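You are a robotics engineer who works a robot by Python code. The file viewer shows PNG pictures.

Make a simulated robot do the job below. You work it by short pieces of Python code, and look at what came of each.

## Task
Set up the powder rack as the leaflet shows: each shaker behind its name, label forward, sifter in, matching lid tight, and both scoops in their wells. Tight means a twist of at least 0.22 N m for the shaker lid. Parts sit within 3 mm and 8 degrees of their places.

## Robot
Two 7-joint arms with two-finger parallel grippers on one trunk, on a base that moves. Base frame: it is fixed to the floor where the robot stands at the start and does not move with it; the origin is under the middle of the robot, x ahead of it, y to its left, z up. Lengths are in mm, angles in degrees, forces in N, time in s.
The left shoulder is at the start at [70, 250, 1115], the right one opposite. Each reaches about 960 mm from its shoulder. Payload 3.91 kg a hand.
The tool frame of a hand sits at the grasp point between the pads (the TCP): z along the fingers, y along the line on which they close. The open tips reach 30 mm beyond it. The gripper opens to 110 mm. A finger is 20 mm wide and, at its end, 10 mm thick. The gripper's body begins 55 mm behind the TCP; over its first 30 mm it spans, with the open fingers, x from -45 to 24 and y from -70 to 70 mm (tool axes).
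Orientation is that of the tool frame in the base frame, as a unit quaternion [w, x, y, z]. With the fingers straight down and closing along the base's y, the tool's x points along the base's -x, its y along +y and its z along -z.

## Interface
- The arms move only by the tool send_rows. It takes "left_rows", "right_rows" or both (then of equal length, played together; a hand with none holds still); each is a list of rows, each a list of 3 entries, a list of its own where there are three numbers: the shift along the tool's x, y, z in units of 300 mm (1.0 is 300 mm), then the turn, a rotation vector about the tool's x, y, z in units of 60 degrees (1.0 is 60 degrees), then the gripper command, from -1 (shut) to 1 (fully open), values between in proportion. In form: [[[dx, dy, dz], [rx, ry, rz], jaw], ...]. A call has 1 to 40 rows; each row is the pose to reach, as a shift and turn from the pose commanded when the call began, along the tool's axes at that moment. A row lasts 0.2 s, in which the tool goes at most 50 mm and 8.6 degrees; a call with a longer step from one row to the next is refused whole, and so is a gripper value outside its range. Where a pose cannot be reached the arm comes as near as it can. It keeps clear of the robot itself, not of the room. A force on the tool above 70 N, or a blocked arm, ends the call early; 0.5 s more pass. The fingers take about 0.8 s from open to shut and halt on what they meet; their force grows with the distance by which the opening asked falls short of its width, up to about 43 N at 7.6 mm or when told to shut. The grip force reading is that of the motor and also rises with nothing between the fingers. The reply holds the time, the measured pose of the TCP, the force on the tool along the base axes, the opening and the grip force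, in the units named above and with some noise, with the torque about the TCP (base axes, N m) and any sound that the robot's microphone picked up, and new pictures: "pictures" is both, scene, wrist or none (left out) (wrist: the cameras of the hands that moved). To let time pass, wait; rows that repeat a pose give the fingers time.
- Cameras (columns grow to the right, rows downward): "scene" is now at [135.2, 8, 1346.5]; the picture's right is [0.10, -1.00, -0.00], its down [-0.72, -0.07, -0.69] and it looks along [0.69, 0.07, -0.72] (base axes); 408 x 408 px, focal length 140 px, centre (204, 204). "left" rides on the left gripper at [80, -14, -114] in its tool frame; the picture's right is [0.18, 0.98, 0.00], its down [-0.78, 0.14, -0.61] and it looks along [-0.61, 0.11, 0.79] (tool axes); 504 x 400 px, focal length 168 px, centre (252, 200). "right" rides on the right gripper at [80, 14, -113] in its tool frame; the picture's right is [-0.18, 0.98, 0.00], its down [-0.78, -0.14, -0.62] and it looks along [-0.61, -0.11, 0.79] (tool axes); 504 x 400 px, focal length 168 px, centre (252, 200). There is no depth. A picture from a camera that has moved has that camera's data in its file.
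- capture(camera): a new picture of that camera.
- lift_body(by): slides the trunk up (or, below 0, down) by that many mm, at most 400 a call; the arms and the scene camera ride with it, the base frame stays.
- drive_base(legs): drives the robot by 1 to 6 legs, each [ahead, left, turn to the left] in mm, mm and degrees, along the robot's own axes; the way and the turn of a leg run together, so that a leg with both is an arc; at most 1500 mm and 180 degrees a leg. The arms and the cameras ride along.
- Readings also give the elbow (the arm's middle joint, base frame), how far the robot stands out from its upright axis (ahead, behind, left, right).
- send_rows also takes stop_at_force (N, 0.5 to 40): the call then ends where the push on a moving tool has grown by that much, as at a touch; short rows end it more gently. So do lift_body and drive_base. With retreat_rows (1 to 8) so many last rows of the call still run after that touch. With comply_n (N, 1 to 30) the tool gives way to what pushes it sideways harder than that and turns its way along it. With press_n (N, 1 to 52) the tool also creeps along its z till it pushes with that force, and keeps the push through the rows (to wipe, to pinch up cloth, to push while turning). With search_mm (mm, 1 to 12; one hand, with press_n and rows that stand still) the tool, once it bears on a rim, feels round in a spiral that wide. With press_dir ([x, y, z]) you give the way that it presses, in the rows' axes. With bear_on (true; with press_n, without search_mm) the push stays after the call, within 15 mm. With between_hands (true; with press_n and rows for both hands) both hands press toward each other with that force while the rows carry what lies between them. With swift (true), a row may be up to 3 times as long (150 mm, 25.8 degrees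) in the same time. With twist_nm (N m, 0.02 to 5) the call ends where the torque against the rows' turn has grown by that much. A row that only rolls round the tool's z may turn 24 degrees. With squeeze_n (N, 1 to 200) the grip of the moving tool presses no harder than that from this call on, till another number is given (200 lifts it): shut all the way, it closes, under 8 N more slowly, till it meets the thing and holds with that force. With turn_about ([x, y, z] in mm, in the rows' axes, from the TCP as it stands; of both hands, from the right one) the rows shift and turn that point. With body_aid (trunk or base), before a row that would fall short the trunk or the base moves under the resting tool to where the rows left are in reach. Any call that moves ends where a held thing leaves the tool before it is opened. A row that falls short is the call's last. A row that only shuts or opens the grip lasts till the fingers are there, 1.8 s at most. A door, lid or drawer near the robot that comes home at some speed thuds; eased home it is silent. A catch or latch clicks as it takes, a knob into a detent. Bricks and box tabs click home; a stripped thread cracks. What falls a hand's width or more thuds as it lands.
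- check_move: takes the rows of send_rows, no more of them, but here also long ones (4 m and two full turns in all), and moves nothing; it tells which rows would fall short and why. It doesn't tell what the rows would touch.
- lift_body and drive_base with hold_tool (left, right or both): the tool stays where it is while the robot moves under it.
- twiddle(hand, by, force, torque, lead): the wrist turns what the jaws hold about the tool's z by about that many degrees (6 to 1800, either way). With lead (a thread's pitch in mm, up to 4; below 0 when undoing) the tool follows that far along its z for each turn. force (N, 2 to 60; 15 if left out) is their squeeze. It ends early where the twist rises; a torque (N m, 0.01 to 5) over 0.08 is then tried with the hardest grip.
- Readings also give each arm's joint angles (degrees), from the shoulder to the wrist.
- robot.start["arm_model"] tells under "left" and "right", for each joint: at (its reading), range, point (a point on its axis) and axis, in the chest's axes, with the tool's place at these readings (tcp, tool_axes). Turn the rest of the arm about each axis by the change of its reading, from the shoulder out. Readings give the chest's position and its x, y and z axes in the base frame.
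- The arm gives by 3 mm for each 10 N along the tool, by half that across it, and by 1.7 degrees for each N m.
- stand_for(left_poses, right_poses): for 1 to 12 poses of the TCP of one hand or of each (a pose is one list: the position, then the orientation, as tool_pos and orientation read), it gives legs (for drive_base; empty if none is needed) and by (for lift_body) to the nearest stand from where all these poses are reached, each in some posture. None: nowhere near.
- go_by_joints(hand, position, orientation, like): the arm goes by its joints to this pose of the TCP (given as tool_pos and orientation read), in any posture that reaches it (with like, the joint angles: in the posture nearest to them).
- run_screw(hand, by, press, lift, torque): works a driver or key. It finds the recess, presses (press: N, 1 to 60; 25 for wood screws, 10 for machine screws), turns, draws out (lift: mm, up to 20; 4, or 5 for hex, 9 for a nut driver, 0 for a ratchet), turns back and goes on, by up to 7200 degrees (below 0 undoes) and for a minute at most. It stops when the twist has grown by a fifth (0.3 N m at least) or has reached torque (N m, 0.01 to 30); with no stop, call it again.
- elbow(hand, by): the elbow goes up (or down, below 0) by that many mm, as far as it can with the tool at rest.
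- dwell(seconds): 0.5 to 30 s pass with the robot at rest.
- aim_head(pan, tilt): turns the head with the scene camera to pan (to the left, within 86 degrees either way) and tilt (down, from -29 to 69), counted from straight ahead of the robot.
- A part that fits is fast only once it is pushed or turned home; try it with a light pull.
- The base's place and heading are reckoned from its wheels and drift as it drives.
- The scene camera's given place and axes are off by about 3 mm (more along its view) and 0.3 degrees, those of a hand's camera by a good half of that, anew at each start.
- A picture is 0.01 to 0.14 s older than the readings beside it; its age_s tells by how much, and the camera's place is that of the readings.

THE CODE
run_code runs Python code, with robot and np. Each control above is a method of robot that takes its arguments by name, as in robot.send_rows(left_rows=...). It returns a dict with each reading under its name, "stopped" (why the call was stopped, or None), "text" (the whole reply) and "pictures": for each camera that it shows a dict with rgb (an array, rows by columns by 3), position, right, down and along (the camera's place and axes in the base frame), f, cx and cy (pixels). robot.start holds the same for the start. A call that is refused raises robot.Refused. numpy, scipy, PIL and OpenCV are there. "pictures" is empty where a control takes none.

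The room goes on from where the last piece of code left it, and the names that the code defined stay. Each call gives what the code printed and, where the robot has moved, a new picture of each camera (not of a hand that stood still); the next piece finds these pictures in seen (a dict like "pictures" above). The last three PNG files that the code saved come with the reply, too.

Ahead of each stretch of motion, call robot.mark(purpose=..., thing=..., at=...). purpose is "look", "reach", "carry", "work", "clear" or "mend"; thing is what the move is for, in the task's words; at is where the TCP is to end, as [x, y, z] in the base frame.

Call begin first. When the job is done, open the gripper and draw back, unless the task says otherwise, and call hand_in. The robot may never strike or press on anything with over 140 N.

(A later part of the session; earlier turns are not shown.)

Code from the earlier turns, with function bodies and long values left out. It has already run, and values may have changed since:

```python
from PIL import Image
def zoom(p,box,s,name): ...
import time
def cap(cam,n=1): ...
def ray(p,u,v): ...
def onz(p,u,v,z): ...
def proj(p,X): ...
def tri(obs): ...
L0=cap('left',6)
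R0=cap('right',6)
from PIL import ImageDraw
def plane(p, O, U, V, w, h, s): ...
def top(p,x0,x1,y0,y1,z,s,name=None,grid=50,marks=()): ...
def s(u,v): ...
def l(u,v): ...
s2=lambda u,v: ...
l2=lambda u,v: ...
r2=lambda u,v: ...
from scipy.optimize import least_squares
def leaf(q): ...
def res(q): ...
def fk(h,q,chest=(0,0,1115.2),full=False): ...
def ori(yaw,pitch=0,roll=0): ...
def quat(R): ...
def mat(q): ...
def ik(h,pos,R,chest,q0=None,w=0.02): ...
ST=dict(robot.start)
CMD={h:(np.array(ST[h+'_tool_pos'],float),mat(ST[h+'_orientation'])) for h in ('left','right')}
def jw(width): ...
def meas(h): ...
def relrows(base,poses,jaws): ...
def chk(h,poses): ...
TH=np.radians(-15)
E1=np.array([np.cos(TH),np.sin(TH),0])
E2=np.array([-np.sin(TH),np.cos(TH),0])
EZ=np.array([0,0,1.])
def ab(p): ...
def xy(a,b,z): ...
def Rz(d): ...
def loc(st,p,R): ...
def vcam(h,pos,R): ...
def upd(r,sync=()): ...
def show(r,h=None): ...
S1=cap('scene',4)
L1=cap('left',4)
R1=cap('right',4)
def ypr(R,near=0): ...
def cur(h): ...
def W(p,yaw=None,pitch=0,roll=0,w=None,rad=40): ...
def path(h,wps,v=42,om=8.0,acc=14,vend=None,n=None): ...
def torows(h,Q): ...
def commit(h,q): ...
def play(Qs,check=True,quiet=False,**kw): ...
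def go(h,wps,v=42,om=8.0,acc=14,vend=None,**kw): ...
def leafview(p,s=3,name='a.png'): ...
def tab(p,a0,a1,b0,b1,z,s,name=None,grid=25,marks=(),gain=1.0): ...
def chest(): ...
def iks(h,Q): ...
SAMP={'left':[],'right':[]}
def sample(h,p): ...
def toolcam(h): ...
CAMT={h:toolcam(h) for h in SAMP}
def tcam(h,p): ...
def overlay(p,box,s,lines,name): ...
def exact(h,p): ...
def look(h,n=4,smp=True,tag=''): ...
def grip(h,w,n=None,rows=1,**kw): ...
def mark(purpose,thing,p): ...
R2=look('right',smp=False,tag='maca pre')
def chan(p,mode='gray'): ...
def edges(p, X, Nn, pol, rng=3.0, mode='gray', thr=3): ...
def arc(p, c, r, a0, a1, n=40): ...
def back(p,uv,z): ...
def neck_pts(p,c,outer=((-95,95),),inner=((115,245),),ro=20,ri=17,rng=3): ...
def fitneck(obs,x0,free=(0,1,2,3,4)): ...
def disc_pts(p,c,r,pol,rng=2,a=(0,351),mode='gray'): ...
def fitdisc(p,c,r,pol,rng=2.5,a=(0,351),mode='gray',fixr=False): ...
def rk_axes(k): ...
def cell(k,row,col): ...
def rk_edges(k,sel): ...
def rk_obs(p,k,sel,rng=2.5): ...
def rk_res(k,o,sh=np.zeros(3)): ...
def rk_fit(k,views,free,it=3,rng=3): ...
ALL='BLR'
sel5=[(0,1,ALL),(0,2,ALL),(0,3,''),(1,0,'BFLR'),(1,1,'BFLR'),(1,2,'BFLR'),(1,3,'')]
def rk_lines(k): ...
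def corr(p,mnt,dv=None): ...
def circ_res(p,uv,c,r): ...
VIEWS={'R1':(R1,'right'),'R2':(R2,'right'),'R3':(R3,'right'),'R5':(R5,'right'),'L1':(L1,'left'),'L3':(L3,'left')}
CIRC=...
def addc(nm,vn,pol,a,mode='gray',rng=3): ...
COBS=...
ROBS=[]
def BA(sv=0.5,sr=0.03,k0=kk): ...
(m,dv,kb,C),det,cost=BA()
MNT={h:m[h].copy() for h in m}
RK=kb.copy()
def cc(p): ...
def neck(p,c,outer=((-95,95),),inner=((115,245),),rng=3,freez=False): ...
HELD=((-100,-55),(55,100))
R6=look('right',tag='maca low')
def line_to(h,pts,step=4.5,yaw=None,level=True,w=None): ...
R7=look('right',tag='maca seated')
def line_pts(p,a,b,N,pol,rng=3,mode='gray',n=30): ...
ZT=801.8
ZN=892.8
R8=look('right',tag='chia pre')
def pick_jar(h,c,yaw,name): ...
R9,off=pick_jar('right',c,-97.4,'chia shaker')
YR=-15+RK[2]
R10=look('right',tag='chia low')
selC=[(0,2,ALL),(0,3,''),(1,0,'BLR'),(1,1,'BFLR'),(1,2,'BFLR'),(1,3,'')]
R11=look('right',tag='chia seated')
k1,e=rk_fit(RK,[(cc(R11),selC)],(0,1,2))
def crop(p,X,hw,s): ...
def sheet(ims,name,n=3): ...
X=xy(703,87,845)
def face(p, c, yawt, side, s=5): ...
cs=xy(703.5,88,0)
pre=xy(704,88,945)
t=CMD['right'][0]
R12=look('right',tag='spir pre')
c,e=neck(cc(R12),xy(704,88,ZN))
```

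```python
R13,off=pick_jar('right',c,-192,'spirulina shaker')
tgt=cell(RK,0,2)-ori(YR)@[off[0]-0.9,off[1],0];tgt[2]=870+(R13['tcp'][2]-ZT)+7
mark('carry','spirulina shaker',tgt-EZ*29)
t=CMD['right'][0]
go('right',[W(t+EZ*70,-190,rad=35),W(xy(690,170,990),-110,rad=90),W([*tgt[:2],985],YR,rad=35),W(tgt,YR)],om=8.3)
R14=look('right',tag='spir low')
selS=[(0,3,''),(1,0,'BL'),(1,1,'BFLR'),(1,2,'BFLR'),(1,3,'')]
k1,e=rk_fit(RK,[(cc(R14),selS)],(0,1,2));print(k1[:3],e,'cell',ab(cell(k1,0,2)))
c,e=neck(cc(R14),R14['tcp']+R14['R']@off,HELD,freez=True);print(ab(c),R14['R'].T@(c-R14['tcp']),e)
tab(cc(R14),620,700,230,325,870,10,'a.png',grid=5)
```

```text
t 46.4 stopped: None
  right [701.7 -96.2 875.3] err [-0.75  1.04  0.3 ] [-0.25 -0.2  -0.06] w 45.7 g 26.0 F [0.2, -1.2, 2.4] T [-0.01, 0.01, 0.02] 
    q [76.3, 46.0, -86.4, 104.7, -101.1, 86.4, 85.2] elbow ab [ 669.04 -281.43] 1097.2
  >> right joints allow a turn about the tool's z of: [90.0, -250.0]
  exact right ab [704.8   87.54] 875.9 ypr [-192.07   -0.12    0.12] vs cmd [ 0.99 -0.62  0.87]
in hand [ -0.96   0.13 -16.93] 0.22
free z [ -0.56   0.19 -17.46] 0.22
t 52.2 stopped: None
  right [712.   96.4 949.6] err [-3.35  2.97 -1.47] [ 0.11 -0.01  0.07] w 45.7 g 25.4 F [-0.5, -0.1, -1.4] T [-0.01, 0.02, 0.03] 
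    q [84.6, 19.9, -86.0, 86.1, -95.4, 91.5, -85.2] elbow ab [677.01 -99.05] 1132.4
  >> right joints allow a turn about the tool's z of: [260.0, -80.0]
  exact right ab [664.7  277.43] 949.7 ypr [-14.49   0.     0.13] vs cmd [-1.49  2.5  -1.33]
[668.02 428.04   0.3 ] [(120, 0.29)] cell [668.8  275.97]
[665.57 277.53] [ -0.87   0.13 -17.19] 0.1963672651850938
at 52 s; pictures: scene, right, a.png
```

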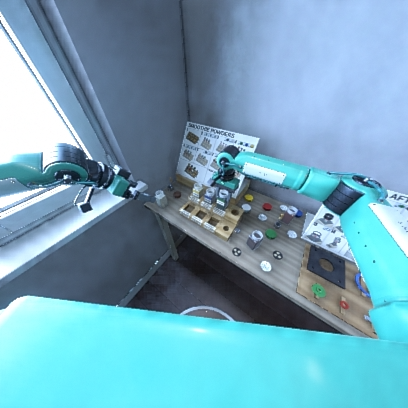

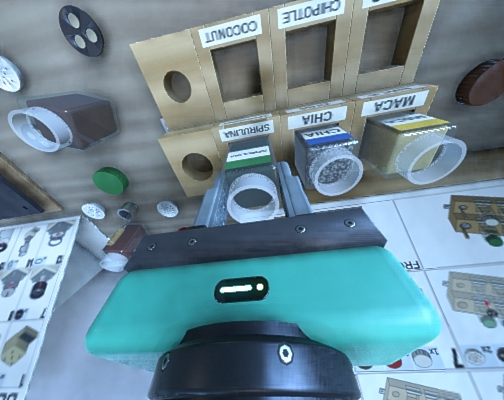

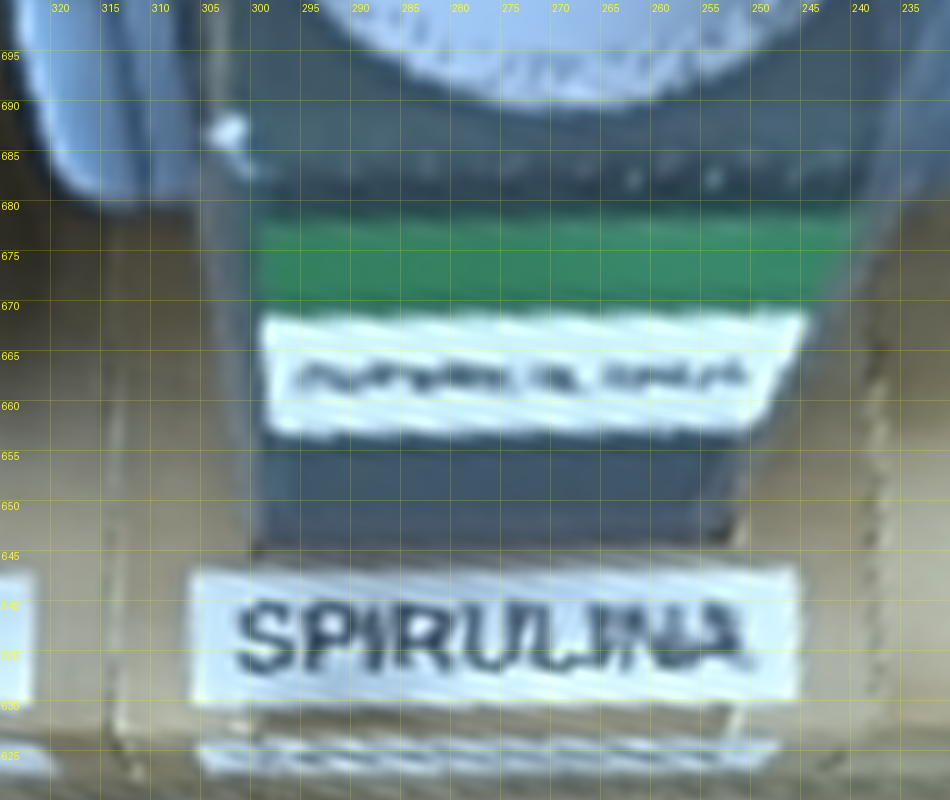

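```python
t0=R14['tcp']+E1*3.1-E2*1.5
r=play({'right':line_to('right',[t0-EZ*1,t0-EZ*2.5,t0-EZ*36],yaw=-14.85,level=False)},stop_at_force=6)
R15=look('right',tag='spir seated')
print('rise',R15['tcp'][2]-R13['tcp'][2])
k1,e=rk_fit(RK,[(cc(R15),selS)],(0,1,2));print(k1[:3],e,'cell',ab(cell(k1,0,2)))
c,e=neck(cc(R15),R15['tcp']+R15['R']@off,HELD,freez=True);print(ab(c),c[2],e)
```

```text
t 53.8 stopped: stopped in row 5 (right hand): the force on the tool changed by as much as was asked; the commanded pose now lies on the row's line, as far along as the tool got
  right [716.3  92.7 943.3] err [0. 0. 0.] [0. 0. 0.] w 45.7 g 25.3 F [-0.3, -0.3, -1.1] T [0.04, 0.0, -0.02] 
    q [84.2, 20.3, -86.3, 86.1, -95.9, 90.9, -85.4] elbow ab [675.19 -97.68] 1131.6
  >> right joints allow a turn about the tool's z of: [260.0, -80.0]
  >> stopped in row 5 (right hand): the force on the tool changed by as much as was asked; the commanded pose now lies on the row's line, as far along as the tool got
  exact right ab [668.56 274.69] 942.9 ypr [-14.57   0.07   0.27] vs cmd [ 0.57 -0.4  -0.38]
rise 67.04824813674043
[668.58 427.87   0.38] [(119, 0.19)] cell [669.58 275.8 ]
[669.45 274.75] 960.0549181014685 0.21591399042421958
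at 54 s; pictures: scene, right
```

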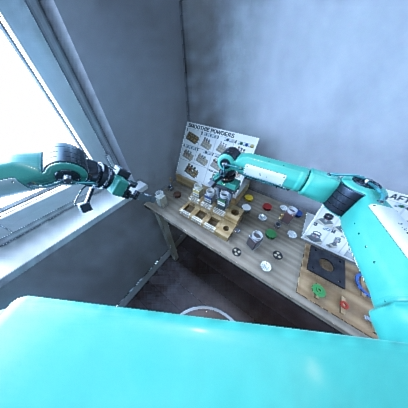

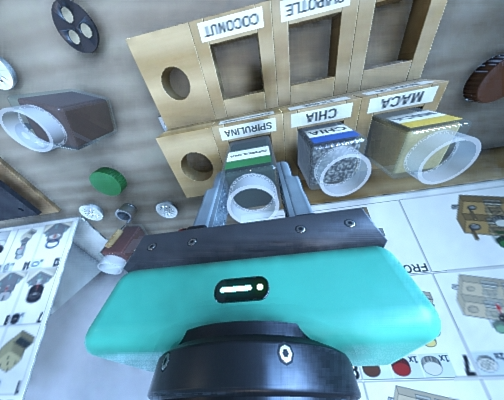

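```python
t0=R15['tcp']+E2*1.0+EZ*0.7
r=play({'right':line_to('right',[t0,t0-EZ*1.5,t0-EZ*30],yaw=-14.85,level=False)},stop_at_force=6)
R15=look('right',tag='spir seated')
print('rise',R15['tcp'][2]-R13['tcp'][2])
k1,e=rk_fit(RK,[(cc(R15),selS)],(0,1,2));print(k1[:3],e,'cell',ab(cell(k1,0,2)))
c,e=neck(cc(R15),R15['tcp']+R15['R']@off,HELD,freez=True);print(ab(c),c[2],e)
```

```text
t 56.2 stopped: stopped in row 9 (right hand): the force on the tool changed by as much as was asked; the commanded pose now lies on the row's line, as far along as the tool got
  right [715.9  95.1 920.7] err [0. 0. 0.] [0. 0. 0.] w 45.7 g 25.5 F [-0.3, 0.8, 0.3] T [0.0, -0.01, 0.05] 
    q [82.6, 19.9, -87.2, 85.3, -97.2, 89.4, -85.3] elbow ab [674.67 -94.19] 1117.1
  >> right joints allow a turn about the tool's z of: [260.0, -80.0]
  >> stopped in row 9 (right hand): the force on the tool changed by as much as was asked; the commanded pose now lies on the row's line, as far along as the tool got
  exact right ab [668.04 275.  ] 920.5 ypr [-15.08   0.04   0.17] vs cmd [ 0.55 -2.37 -0.18]
rise 44.644450215502616
[668.12 426.72   0.32] [(118, 0.15)] cell [668.97 274.64]
[668.95 274.97] 937.7663428942856 0.17904076658748813
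at 56 s; pictures: scene, right
```

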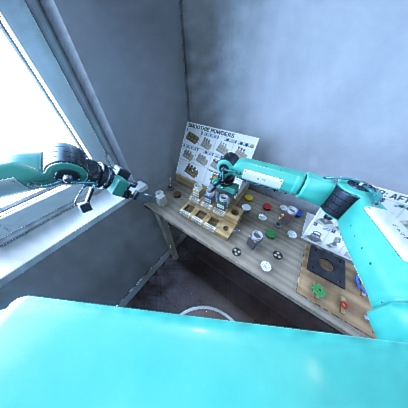

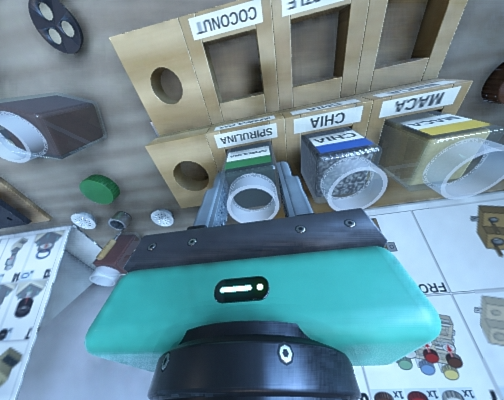

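```python
for nm,p in (('R6',R6),('R7',R7),('R8',R8),('R9',R9),('R10',R10),('R11',R11),('R12',R12),('R13',R13),('R14',R14),('R15',R15)): VIEWS[nm]=(p,'right')
for c_ in CIRC: CIRC[c_]=list(C[c_])
CIRC.update(W2=[*xy(757,-64,810.3),20.2],W3=[*xy(771,86,810.3),20.2],green=[*xy(697,19,817.3),24.1],red=[*xy(861,90,817.3),24.1],W4=[*xy(907,9,810.3),20.2])
def addc(nm,vn,pol,a,mode='gray',rng=3):
    p=corr(VIEWS[vn][0],MNT[VIEWS[vn][1]]);x=np.array(CIRC[nm]);c,r_,e,uv=fitdisc(p,x[:3],x[3],pol,rng,a,mode,fixr=True)
    ok=e<0.3 and len(uv)>30
    if ok: COBS.append((nm,vn,uv))
    print(nm,vn,ab(c),round(e,2),len(uv),'' if ok else 'dropped')
F=(-100,100);GRN=(-.6,1,-.4);RED=(1,-.6,-.4)
for vn in('R8','R9','R14'): addc('white',vn,-1,F)
for vn in('R8','R9','R12'): addc('blk2',vn,1,F)
for vn in('R10','R14','R15'): addc('blk1',vn,1,F)
for vn in('R8','R9','R12','R13','R14'): addc('W2',vn,-1,F)
for vn in('R12','R13','R5','R14','R10'): addc('W3',vn,-1,F)
for vn in('R1','R8','R12','R13','R14','R15'): addc('green',vn,-1,F,GRN)
for vn in('R1','R5','R6','R7','L1'): addc('red',vn,-1,F,RED)
for vn in('R12','R13'): addc('whitelid',vn,-1,F)
for vn in('R5','R6','R7'): addc('W4',vn,-1,F)
for vn in('R6','R7','R10'): addc('brown',vn,-1,F,(1,-.3,-.7))
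for vn,sel in (('R6',sel5),('R7',[(0,1,'BL'),(0,2,ALL),(0,3,''),(1,1,'BFLR'),(1,2,'BFLR'),(1,0,'BLR')]),('R10',selC),('R11',[(0,2,ALL),(0,3,''),(1,1,'BFLR'),(1,2,'BFLR'),(1,3,'')]),('R14',selS[:1]+selS[2:]),('R15',[(0,3,''),(1,2,'BLR'),(1,3,'')]),('R12',[(0,3,'')])):
    p=cc(VIEWS[vn][0]);k1,e=rk_fit(RK,[(p,sel)],(0,1));ROBS.append((vn,rk_obs(p,k1,sel,1.5)));print(vn,k1[:2],e)
t_=time.time()
(m,dv,kb,C),det,cost=BA(0.6,0.06,RK);print(m,'\n',dv,'\n',kb,'\n',{c:(ab(v),v[2:]) for c,v in C.items()},'\n',[d for d in det if d[1]>.17],cost,time.time()-t_)
```

```text
white R8 [535.71  -9.09] 0.09 40 
white R9 [537.13  -8.4 ] 0.13 40 
white R14 [534.34 -10.23] 0.09 9 dropped
blk2 R8 [610.54 -35.54] 0.11 40 
blk2 R9 [611.39 -34.44] 0.12 40 
blk2 R12 [609.77 -37.05] 0.15 40 
blk1 R10 [521.71 114.27] 0.06 23 dropped
blk1 R14 [521.5  114.05] 0.06 40 
blk1 R15 [522.06 113.77] 0.06 27 dropped
W2 R8 [756.47 -64.45] 0.09 40 
W2 R9 [755.73 -62.91] 0.14 40 
W2 R12 [755.22 -66.  ] 0.07 40 
W2 R13 [755.71 -66.72] 0.08 40 
W2 R14 [754.83 -65.74] 0.09 40 
W3 R12 [774.99  85.34] 0.08 40 
W3 R13 [775.72  84.78] 0.08 40 
W3 R5 [774.19  85.73] 0.14 40 
W3 R14 [774.98  85.61] 0.13 40 
W3 R10 [774.5   86.06] 0.15 40 
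green R1 [695.11  18.8 ] 0.09 40 
green R8 [697.03  19.96] 0.08 40 
green R12 [696.43  18.77] 0.12 40 
green R13 [696.88  17.97] 0.13 40 
green R14 [695.78  18.86] 0.16 40 
green R15 [695.26  19.21] 0.2 40 
red R1 [860.55  88.35] 0.2 40 
red R5 [861.17  89.53] 0.33 30 dropped
red R6 [860.35  89.8 ] 0.27 40 
red R7 [861.66  88.26] 0.2 40 
red L1 [860.96  89.24] 0.1 40 
whitelid R12 [785.31 182.71] 0.18 40 
whitelid R13 [786.14 182.35] 0.19 40 
W4 R5 [908.5   10.31] 0.15 40 
W4 R6 [907.74  11.16] 0.16 40 
W4 R7 [908.83   8.97] 0.17 40 
brown R6 [647.57 577.28] 0.14 40 
brown R7 [647.38 577.48] 0.19 40 
brown R10 [648.06 577.94] 0.16 40 
R6 [667.78 428.42] [(184, 0.13)]
R7 [667.59 427.6 ] [(148, 0.29)]
R10 [668.27 428.15] [(152, 0.22)]
R11 [667.46 426.4 ] [(126, 0.29)]
R14 [667.86 428.01] [(104, 0.24)]
R15 [668.04 426.81] [(64, 0.13)]
R12 [668.02 427.86] [(20, 0.09)]
{'right': array([-0.34, -0.72, -2.26, -0.08, -0.02, -0.04]), 'left': array([-1.59, -0.17,  3.47, -0.17, -0.07,  0.12])} 
 {'R1': array([-0.3 ,  0.25,  0.03, -0.  , -0.  , -0.01]), 'R2': array([-0.48, -0.42, -0.4 ,  0.03,  0.02, -0.01]), 'R3': array([ 0.84,  0.02,  0.8 , -0.  , -0.04, -0.03]), 'R5': array([-0.26,  0.47,  0.69,  0.04,  0.02,  0.  ]), 'L1': array([ 0.24, -0.36, -0.01, -0.02, -0.02, -0.  ]), 'L3': array([ 0.5 ,  0.03, -0.22,  0.02, -0.  ,  0.01]), 'R6': array([-0.22, -0.43,  0.44, -0.02,  0.02,  0.05]), 'R7': array([-0.  , -0.31, -0.41,  0.01, -0.03,  0.03]), 'R8': array([-0.28, -0.2 , -0.65,  0.01,  0.04, -0.  ]), 'R9': array([-0.52, -0.71,  1.1 , -0.03,  0.03, -0.04]), 'R10': array([-0.68, -0.22, -0.22, -0.02, -0.01,  0.05]), 'R11': array([ 0.53,  0.75, -0.7 ,  0.02, -0.03, -0.03]), 'R12': array([ 0.59, -0.32, -0.31, -0.01, -0.03, -0.03]), 'R13': array([ 0.06,  0.52, -0.2 , -0.01, -0.02,  0.03]),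 'R14': array([-0.09, -0.21, -0.61,  0.  ,  0.  , -0.  ]), 'R15': array([ 0.1 ,  1.15,  0.67, -0.01,  0.  , -0.01])} 
 [668.48 427.36   0.36  76.01  84.    47.44 870.18 836.14 222.1   19.48
  15.06] 
 {'white': (array([535.45, -10.26]), array([810.2 ,  20.24])), 'blk1': (array([522.7, 114.1]), array([810.09,  19.92])), 'blk2': (array([610.21, -36.47]), array([809.94,  19.86])), 'neck_o': (array([537.94, -75.69]), array([892.6 ,  20.14])), 'brown': (array([647.84, 576.02]), array([817.05,  23.66])), 'whitelid': (array([785.3 , 182.83]), array([818.18,  23.8 ])), 'W2': (array([755.29, -65.08]), array([810.49,  20.1 ])), 'W3': (array([775.06,  85.64]), array([810.39,  20.15])), 'green': (array([696.39,  19.  ]), array([817.38,  23.77])), 'red': (array([862.1,  88.8]), array([818.08,  23.15])), 'W4': (array([907.36,  12.88]), array([812.44,  19.82])), 'neck_i': (array([537.94, -75.69]), array([892.6 ,  17.04]))} 
 [(('brown', 'R10'), 0.19), (('rack', 'R1'), 0.18)] 397.7217658123242 26.542184829711914
at 56 s; pictures: none, as the robot has not moved
```

```python
MNT={h:m[h].copy() for h in m};RK=kb.copy();YR=-15+RK[2]
print(CAMT['right'][0],len(SAMP['right']))
def tc(p):
    h=p['hand'];q=corr(vcam(h,np.zeros(3),np.eye(3)),MNT[h]);q['rgb']=p['rgb'];return q
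def fing(w): return [[[10,sg*w,-50],[10,sg*w,30],[-10,sg*w,30],[-10,sg*w,-50]] for sg in(1,-1)]
overlay(tc(R8),(185,145,325,225),9,fing(31),'a.png')
mark('clear','spirulina shaker',R15['tcp']+EZ*70)
grip('right',59,quiet=True)
W3=xy(775.06,85.64,810.3)
pre=W3+EZ*65
mark('reach','white sifter',pre)
t=CMD['right'][0]
go('right',[W(t+EZ*70,YR,rad=30),W(xy(760,110,975),-90,rad=70),W(pre,-105,w=52)],om=8.3)
R16=look('right',tag='W3 pre')
c,r_,e,uv=fitdisc(cc(R16),W3,20.15,-1,3,(0,351));print(ab(c),r_,e)
zoom(R16,(170,90,340,230),7,'b.png')
```

```text
[  79.09   13.77 -113.9 ] 18
t 60.8 stopped: None
  right [ 770.5 -117.5  875.9] err [-0.32  0.38  0.6 ] [ 0.02  0.16 -0.11] w 53.2 g 0.0 F [-0.7, -0.2, 0.5] T [-0.01, -0.01, -0.01] 
    q [76.0, 44.6, -84.4, 92.3, -100.1, 86.0, -13.0] elbow ab [ 669.76 -270.99] 1096.5
  >> right joints allow a turn about the tool's z of: [200.0, -160.0]
  exact right ab [775.48  85.76] 875.8 ypr [-105.1    -0.01   -0.11] vs cmd [0.44 0.   0.52]
[774.45  85.45] 20.21477443655198 0.1736809926957708
at 61 s; pictures: scene, right, a.png, b.png
```

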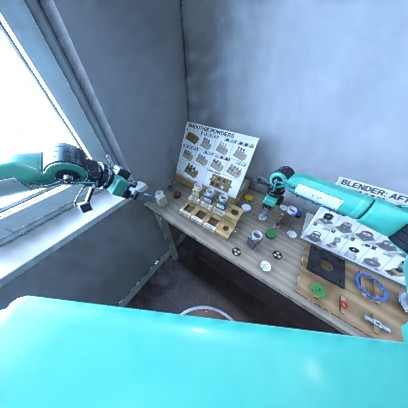

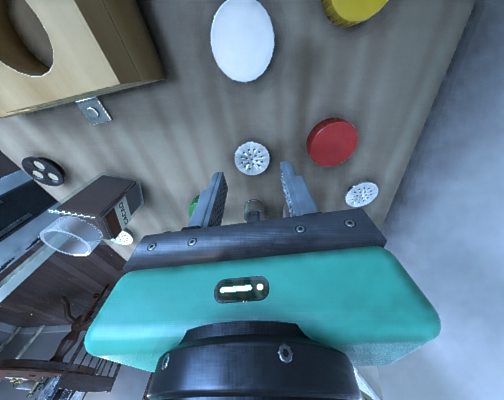

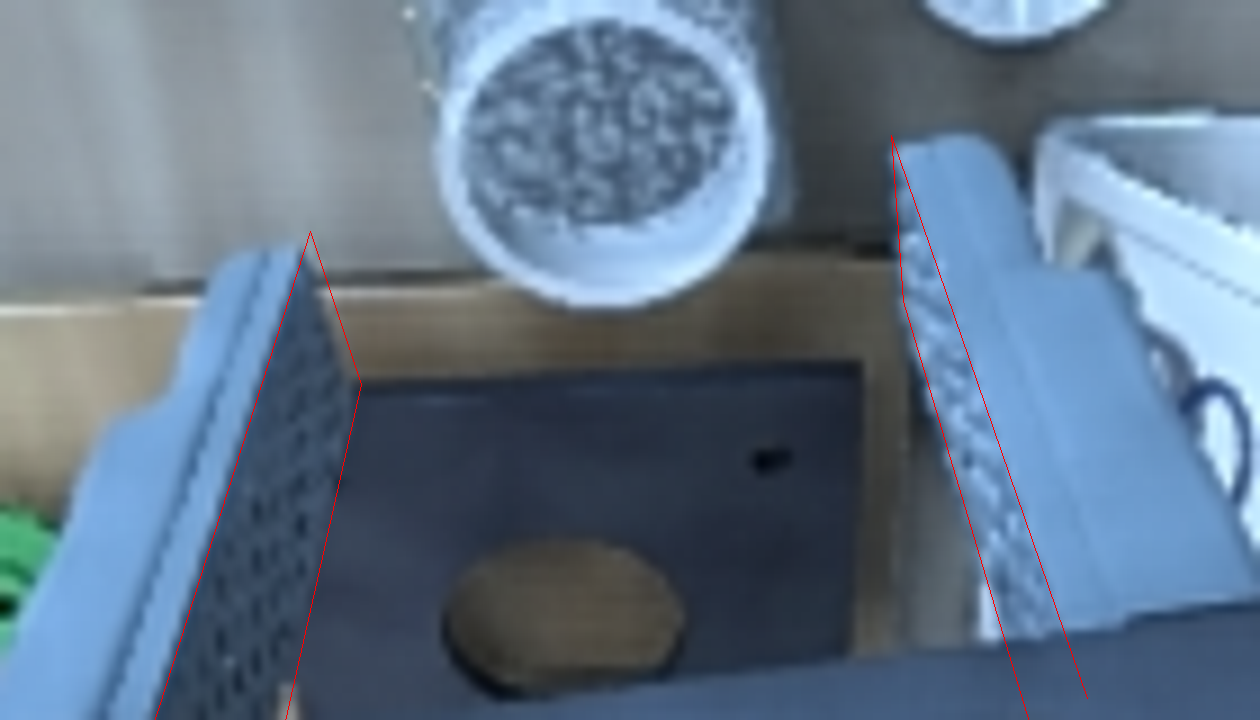

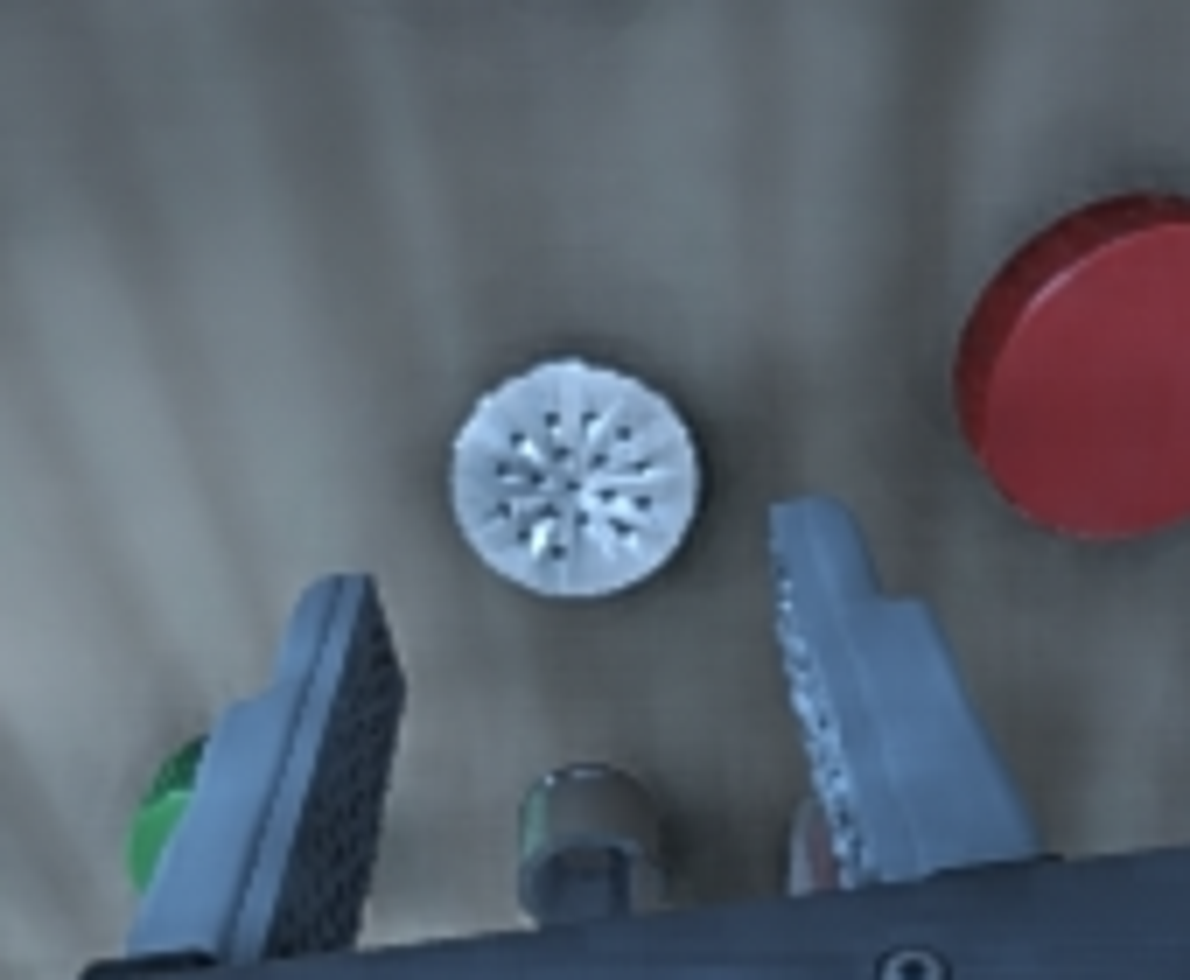

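```python
def fitdisc3(p,c,r,pol,a=(0,351),mode='gray',rng=3,freez=True):
    c=np.array(c,float)
    for it in range(3):
        uv=np.vstack([disc_pts(p,c,r,pol,rng if it==0 else 1.5,a_,mode) for a_ in (a if isinstance(a[0],tuple) else (a,))])
        x,e=fitneck([(p,uv,[])],[*c,r,0],(0,1,2) if freez else (0,1));c=x[:3]
    return c,e
g=np.array([c[0],c[1],836.0]);mark('reach','white sifter',g)
go('right',[W(g,-105,w=50)],v=20)
R17=look('right',tag='W3 at')
c,e=fitdisc3(cc(R17),c,20.15,-1);print('in tool',R17['R'].T@(c-R17['tcp']),e)
c,e=fitdisc3(cc(R17),[*c[:2],810.3],20.15,-1,freez=False);print('in tool',R17['R'].T@(c-R17['tcp']),e)
zoom(R17,(190,140,320,220),9,'a.png')
```

```text
t 61.9 stopped: None
  right [ 767.8 -117.   835.4] err [-2.38  0.9  -0.6 ] [-0.05  0.25 -0.11] w 50.2 g 0.0 F [-0.2, 0.5, 0.6] T [-0.02, 0.03, -0.03] 
    q [73.6, 43.8, -86.7, 90.7, -101.9, 82.1, -13.2] elbow ab [ 667.91 -264.86] 1082.9
  >> right joints allow a turn about the tool's z of: [190.0, -160.0]
  exact right ab [772.63  85.46] 836.9 ypr [-104.99    0.18   -0.24] vs cmd [-1.76  0.48  0.94]
in tool [-0.15  1.61 25.32] 0.1808779943297329
in tool [-0.92  1.51 26.63] 0.27235405761372805
at 62 s; pictures: scene, right, a.png
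```

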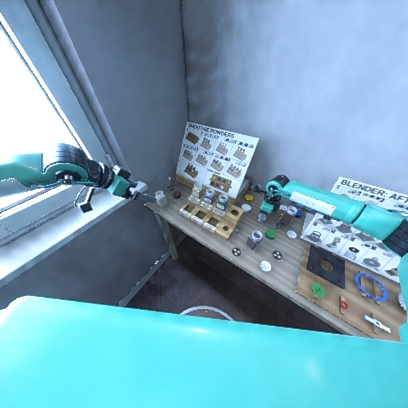

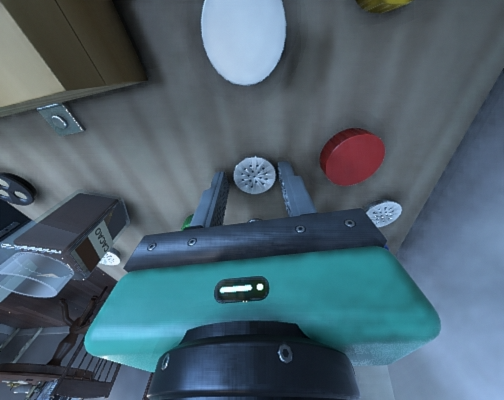

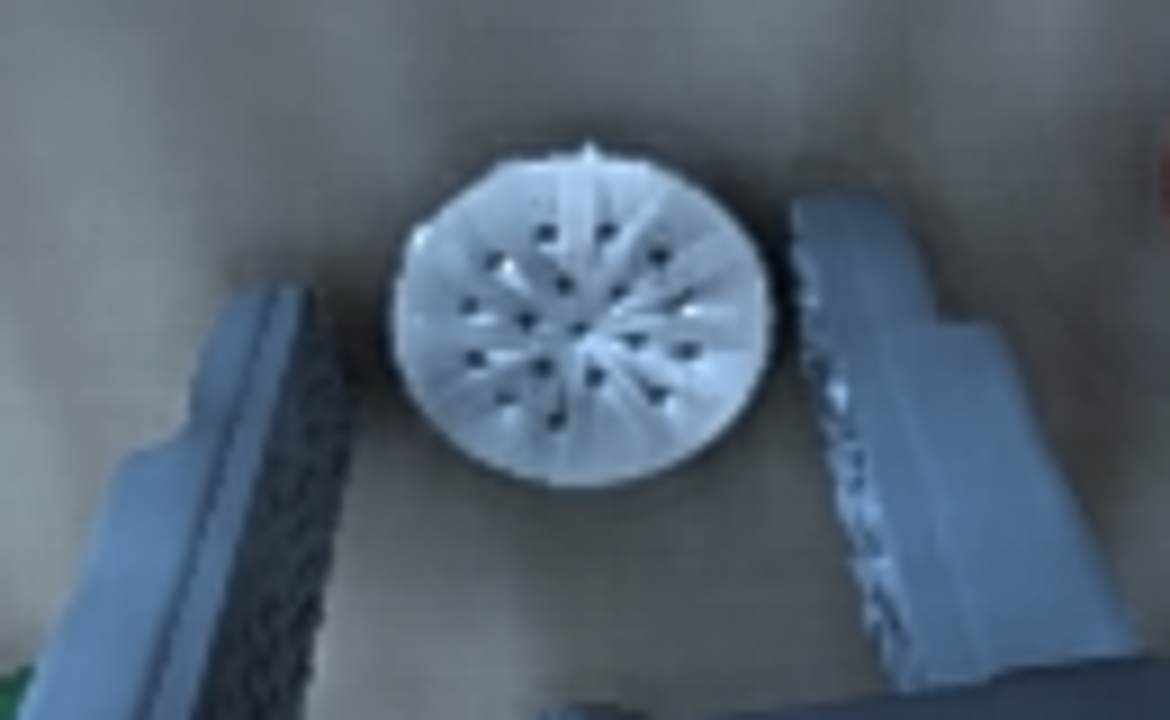

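```python
r=grip('right',0,10)
assert 37<ST['right_width']<42
ZB=938.0
hov=cell(RK,0,0).copy();hov[2]=995
mark('carry','white sifter',hov-EZ*29)
t=CMD['right'][0]
go('right',[W(t+EZ*150,-105,rad=90),W(xy(675,380,1005),-105,rad=60),W(hov,-105)])
R18=look('right',tag='W3 hover')
c,e=fitdisc3(cc(R18),R18['tcp']+R18['R']@[0,0,25.8],20.15,-1,a=((-60,60),(125,235)));print('in tool',R18['R'].T@(c-R18['tcp']),e)
zoom(R18,(190,110,320,220),9,'a.png')
tab(cc(R18),630,710,390,480,ZB,10,'b.png',grid=5,marks=[(*ab(cell(RK,0,0)),20.1)])
```

```text
t 63.1 stopped: None
  right [ 767.4 -116.9  835.9] err [-1.02  0.52 -1.04] [ 0.04 -0.19 -0.12] w 38.6 g 11.9 F [0.7, 0.5, 1.9] T [0.02, 0.01, 0.0] 
    q [73.6, 43.8, -86.7, 90.9, -102.1, 82.1, -13.0] elbow ab [ 668.53 -266.04] 1082.6
  >> right joints allow a turn about the tool's z of: [190.0, -160.0]
t 66.5 stopped: None
  right [755.3 241.1 993.8] err [-1.02  1.32 -1.2 ] [-0.04 -0.32  0.05] w 38.6 g 11.6 F [0.2, -0.3, 0.6] T [0.04, -0.03, -0.02] 
    q [89.4, -4.7, -84.6, 50.2, -94.4, 93.5, -6.0] elbow ab [605.13  58.31] 1162.4
  >> right joints allow a turn about the tool's z of: [180.0, -160.0]
  exact right ab [668.91 428.59] 994.8 ypr [-104.92   -0.11    0.27] vs cmd [ 0.73  1.07 -0.24]
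in tool [ 1.92 -0.93 20.95] 0.6261949758439286
at 67 s; pictures: scene, right, a.png, b.png
```

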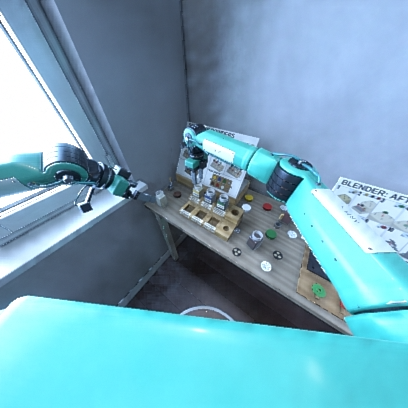

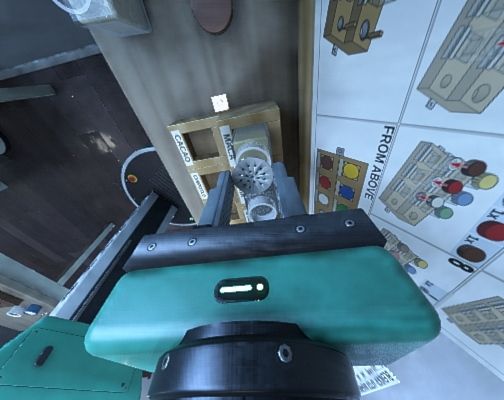

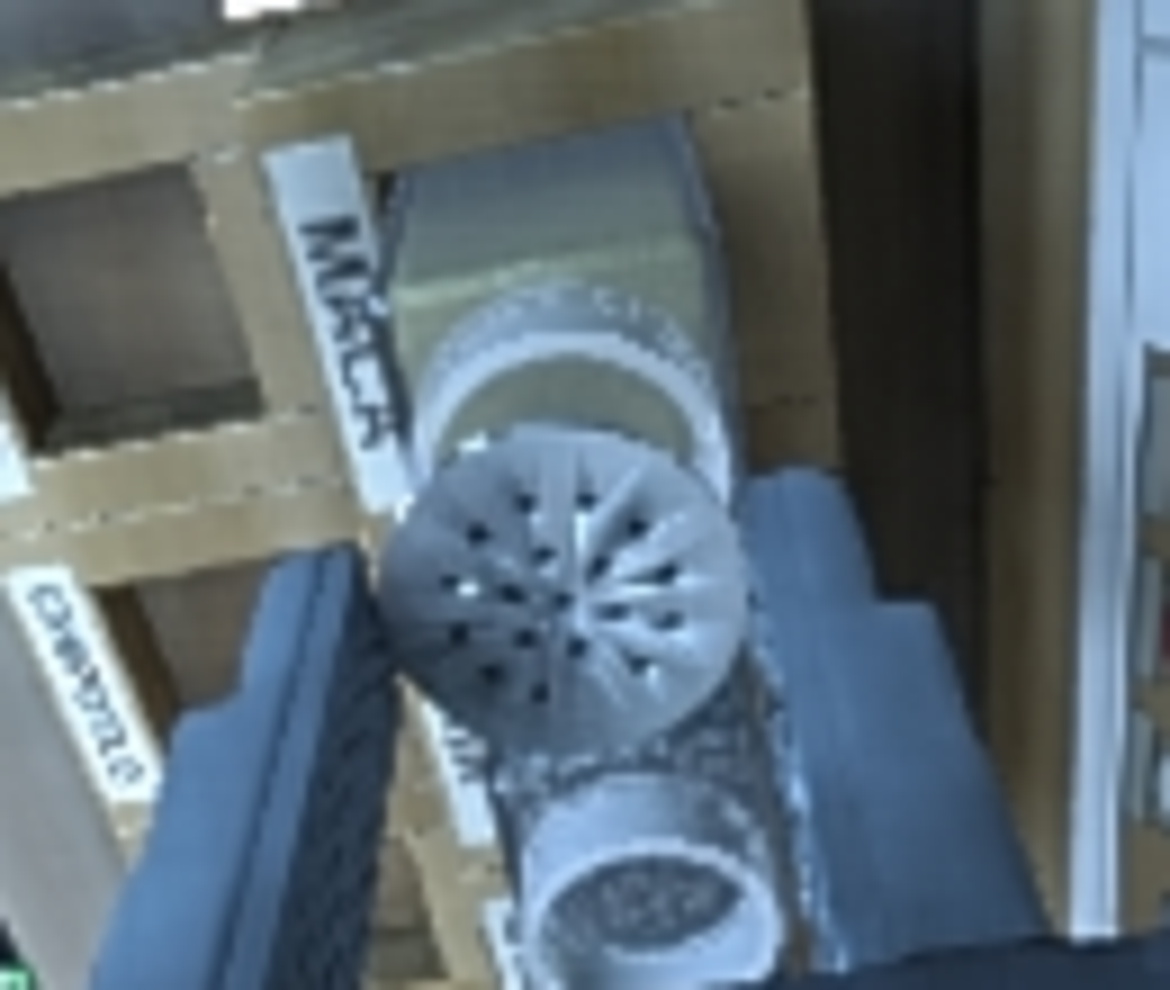

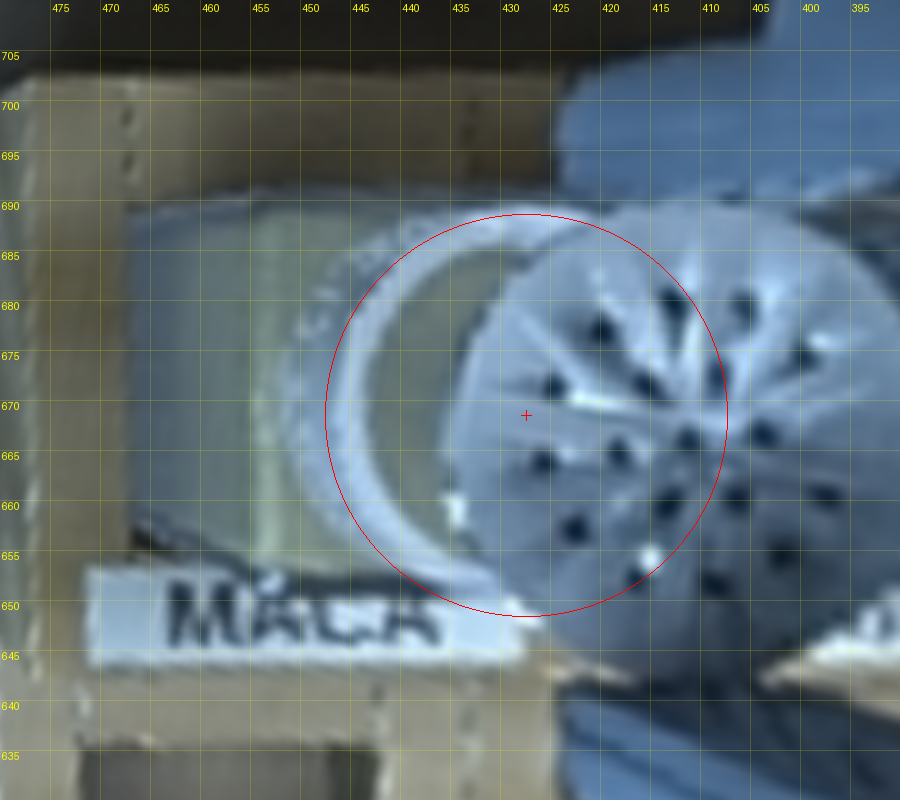

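```python
def holes(p,zt,c0=(0,0),s=8):
    # white sifter: dark holes; fit the pattern (centre, 6 at r1, 12 at r2) in the tool frame
    q=tc(p);a=plane(q,[c0[0]-22,c0[1]-22,zt],[1,0,0],[0,1,0],44,44,s).astype(float)@[.3,.55,.15]
    from scipy.ndimage import gaussian_filter,minimum_filter
    D=gaussian_filter(a,.7*s)-gaussian_filter(a,1.8*s);mn=(D==minimum_filter(D,3*s))&(D<-4)
    P=np.argwhere(mn)[:,::-1]/s+np.array(c0)-22;P=P[np.linalg.norm(P-c0,axis=1)<15]
    c=P[np.argmin(np.linalg.norm(P-c0,axis=1))]
    def f(x):
        d=np.linalg.norm(P-x[:2],axis=1);k=np.round(d/6);return np.r_[(d-k*x[2])[k>0],(P-x[:2])[k==0].ravel()]
    o=least_squares(f,[*c,6],loss='soft_l1',f_scale=.2);return o.x,len(P),np.median(np.abs(o.fun))
print(holes(R17,25.8,(0,1.5)),holes(R18,25.8))
def neck_near(p,c,rng=2.5,half=55):
    c=np.array(c,float)
    for it in range(3):
        ui=edges(p,*arc(p,c,17.04,180-half,180+half),1,rng if it==0 else 1.2)[0]
        x,e=fitneck([(p,[],ui)],[*c,20.14,17.04],(0,1));c=x[:3]
    return c,e,len(ui)
cn,e,n=neck_near(cc(R18),xy(668.8,427.1,ZB));print(ab(cn),e,n)
hx=holes(R18,25.8)[0];offs=np.array([hx[0],hx[1],0])
tgt=cn-R18['R']@offs;tgt[2]=ZB+8.4+25.8+3;print(ab(tgt))
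go('right',[W(tgt,-105)],v=15)
R19=look('right',tag='W3 low')
cn2,e,n=neck_near(cc(R19),cn,half=45);print(ab(cn2),e,n,'sifter',ab(R19['tcp']+R19['R']@(offs+[0,0,25.8])))
zoom(R19,(205,130,305,210),11,'a.png')
```

```text
(array([-0.01,  1.49,  5.94]), 19, np.float64(0.13102797443110337)) (array([ 0.19, -0.59,  5.85]), 23, np.float64(0.2728926335650139))
[669.28 426.64] 0.12034160415109103 40
[669.88 426.45]
t 67.5 stopped: None
  right [756.  239.6 975. ] err [-1.42  1.06 -0.2 ] [-0.04 -0.32 -0.11] w 38.6 g 11.4 F [0.4, 0.1, -0.3] T [0.04, 0.0, 0.02] 
    q [87.9, -4.3, -85.4, 50.7, -95.1, 92.1, -5.8] elbow ab [607.76  57.36] 1154.7
  >> right joints allow a turn about the tool's z of: [180.0, -160.0]
  exact right ab [670.47 427.37] 974.9 ypr [-105.01    0.02    0.4 ] vs cmd [ 0.81  0.74 -0.28]
[669.92 427.48] 0.22900694404767752 40 sifter [670.05 427.55]
at 67 s; pictures: scene, right, a.png
```

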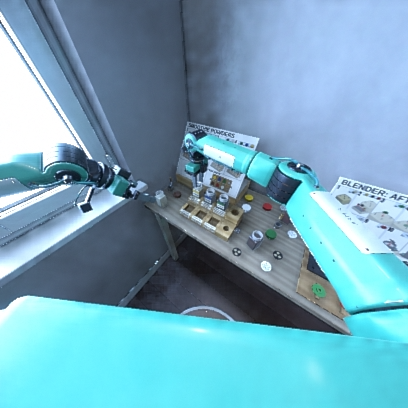

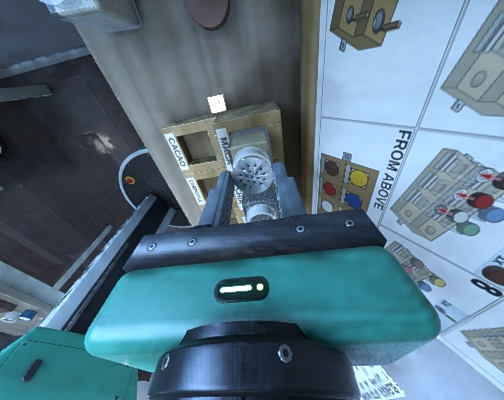

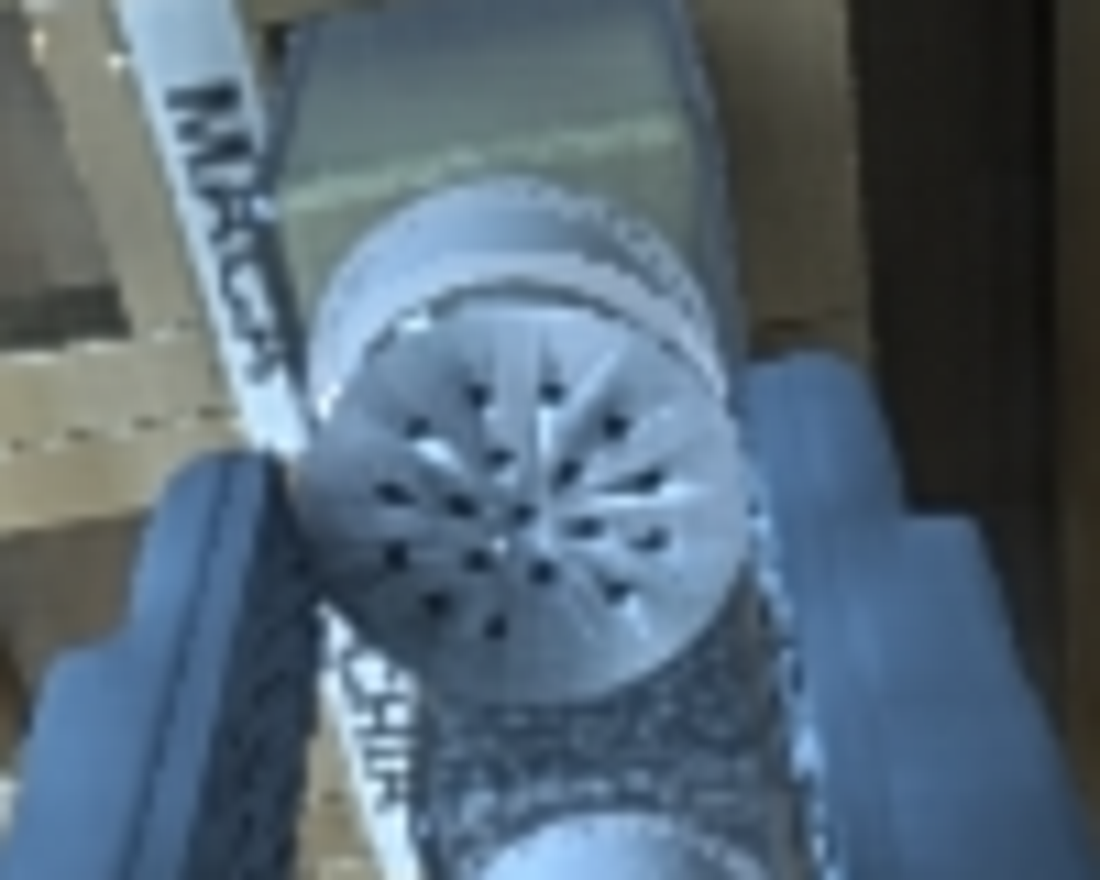

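```python
t0=R19['tcp']
r=play({'right':line_to('right',[t0-EZ*12],step=2,level=False)},stop_at_force=4)
R20=look('right',tag='W3 in')
print(holes(R20,25.8))
zoom(R20,(205,130,305,210),11,'a.png')
```

```text
t 69.1 stopped: stopped in row 6 (right hand): the force on the tool changed by as much as was asked; the commanded pose now lies on the row's line, as far along as the tool got
  right [755.7 239.3 967.5] err [0. 0. 0.] [0. 0. 0.] w 38.6 g 11.2 F [-0.3, 0.2, 0.3] T [0.0, -0.01, 0.0] 
    q [87.4, -4.6, -85.6, 50.0, -95.0, 92.0, -6.2] elbow ab [606.72  58.94] 1148.1
  >> right joints allow a turn about the tool's z of: [180.0, -160.0]
  >> stopped in row 6 (right hand): the force on the tool changed by as much as was asked; the commanded pose now lies on the row's line, as far along as the tool got
  exact right ab [669.38 426.62] 968.4 ypr [-105.      0.29   -0.1 ] vs cmd [ 1.28 -0.47  0.88]
(array([ 0.08, -0.3 ,  5.95]), 20, np.float64(0.1991266660941129))
at 69 s; pictures: scene, right, a.png
```

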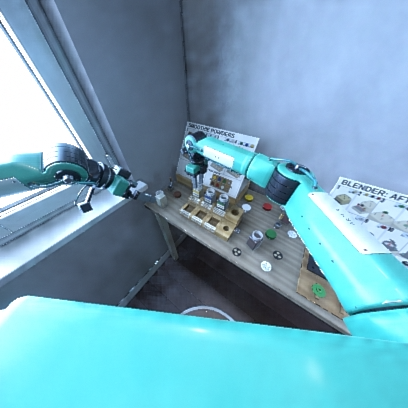

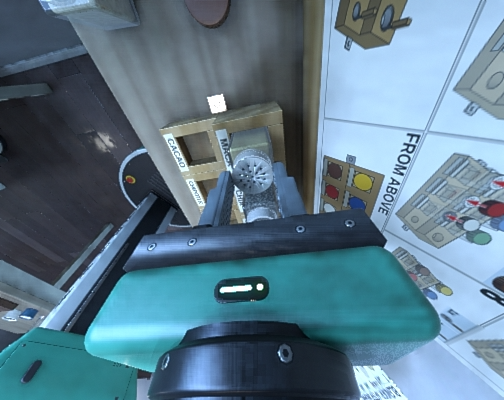

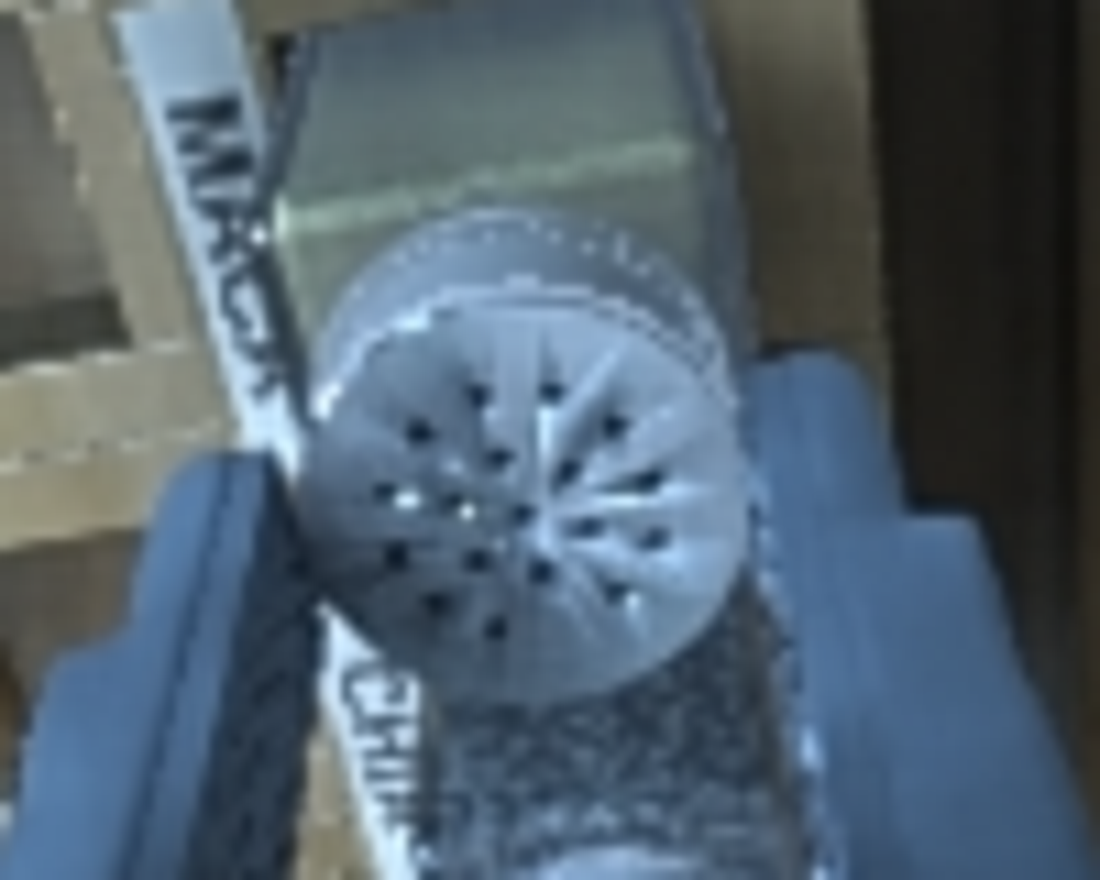

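```python
r=grip('right',47)
R21=look('right',tag='W3 released',smp=False)
print(holes(R21,25.8),holes(R21,28))
zoom(R21,(205,130,305,210),11,'a.png')
```

```text
t 69.6 stopped: None
  right [756.8 239.2 967.7] err [-0.18  0.37 -0.68] [-0.04  0.03  0.04] w 47.0 g 0.1 F [0.2, -0.9, -0.2] T [0.02, 0.02, 0.01] 
    q [87.4, -4.6, -85.6, 50.2, -95.0, 92.1, -6.1] elbow ab [606.06  59.07] 1149.4
  >> right joints allow a turn about the tool's z of: [180.0, -160.0]
  exact right ab [668.97 426.34] 968.1 ypr [-104.99    0.38   -0.12] vs cmd [-0.46 -0.16 -0.28]
(array([1.43, 0.12, 5.93]), 23, np.float64(0.17274311593764313)) (array([ 0.22, -0.1 ,  6.03]), 21, np.float64(0.1753938576681584))
at 70 s; pictures: scene, right, a.png
```

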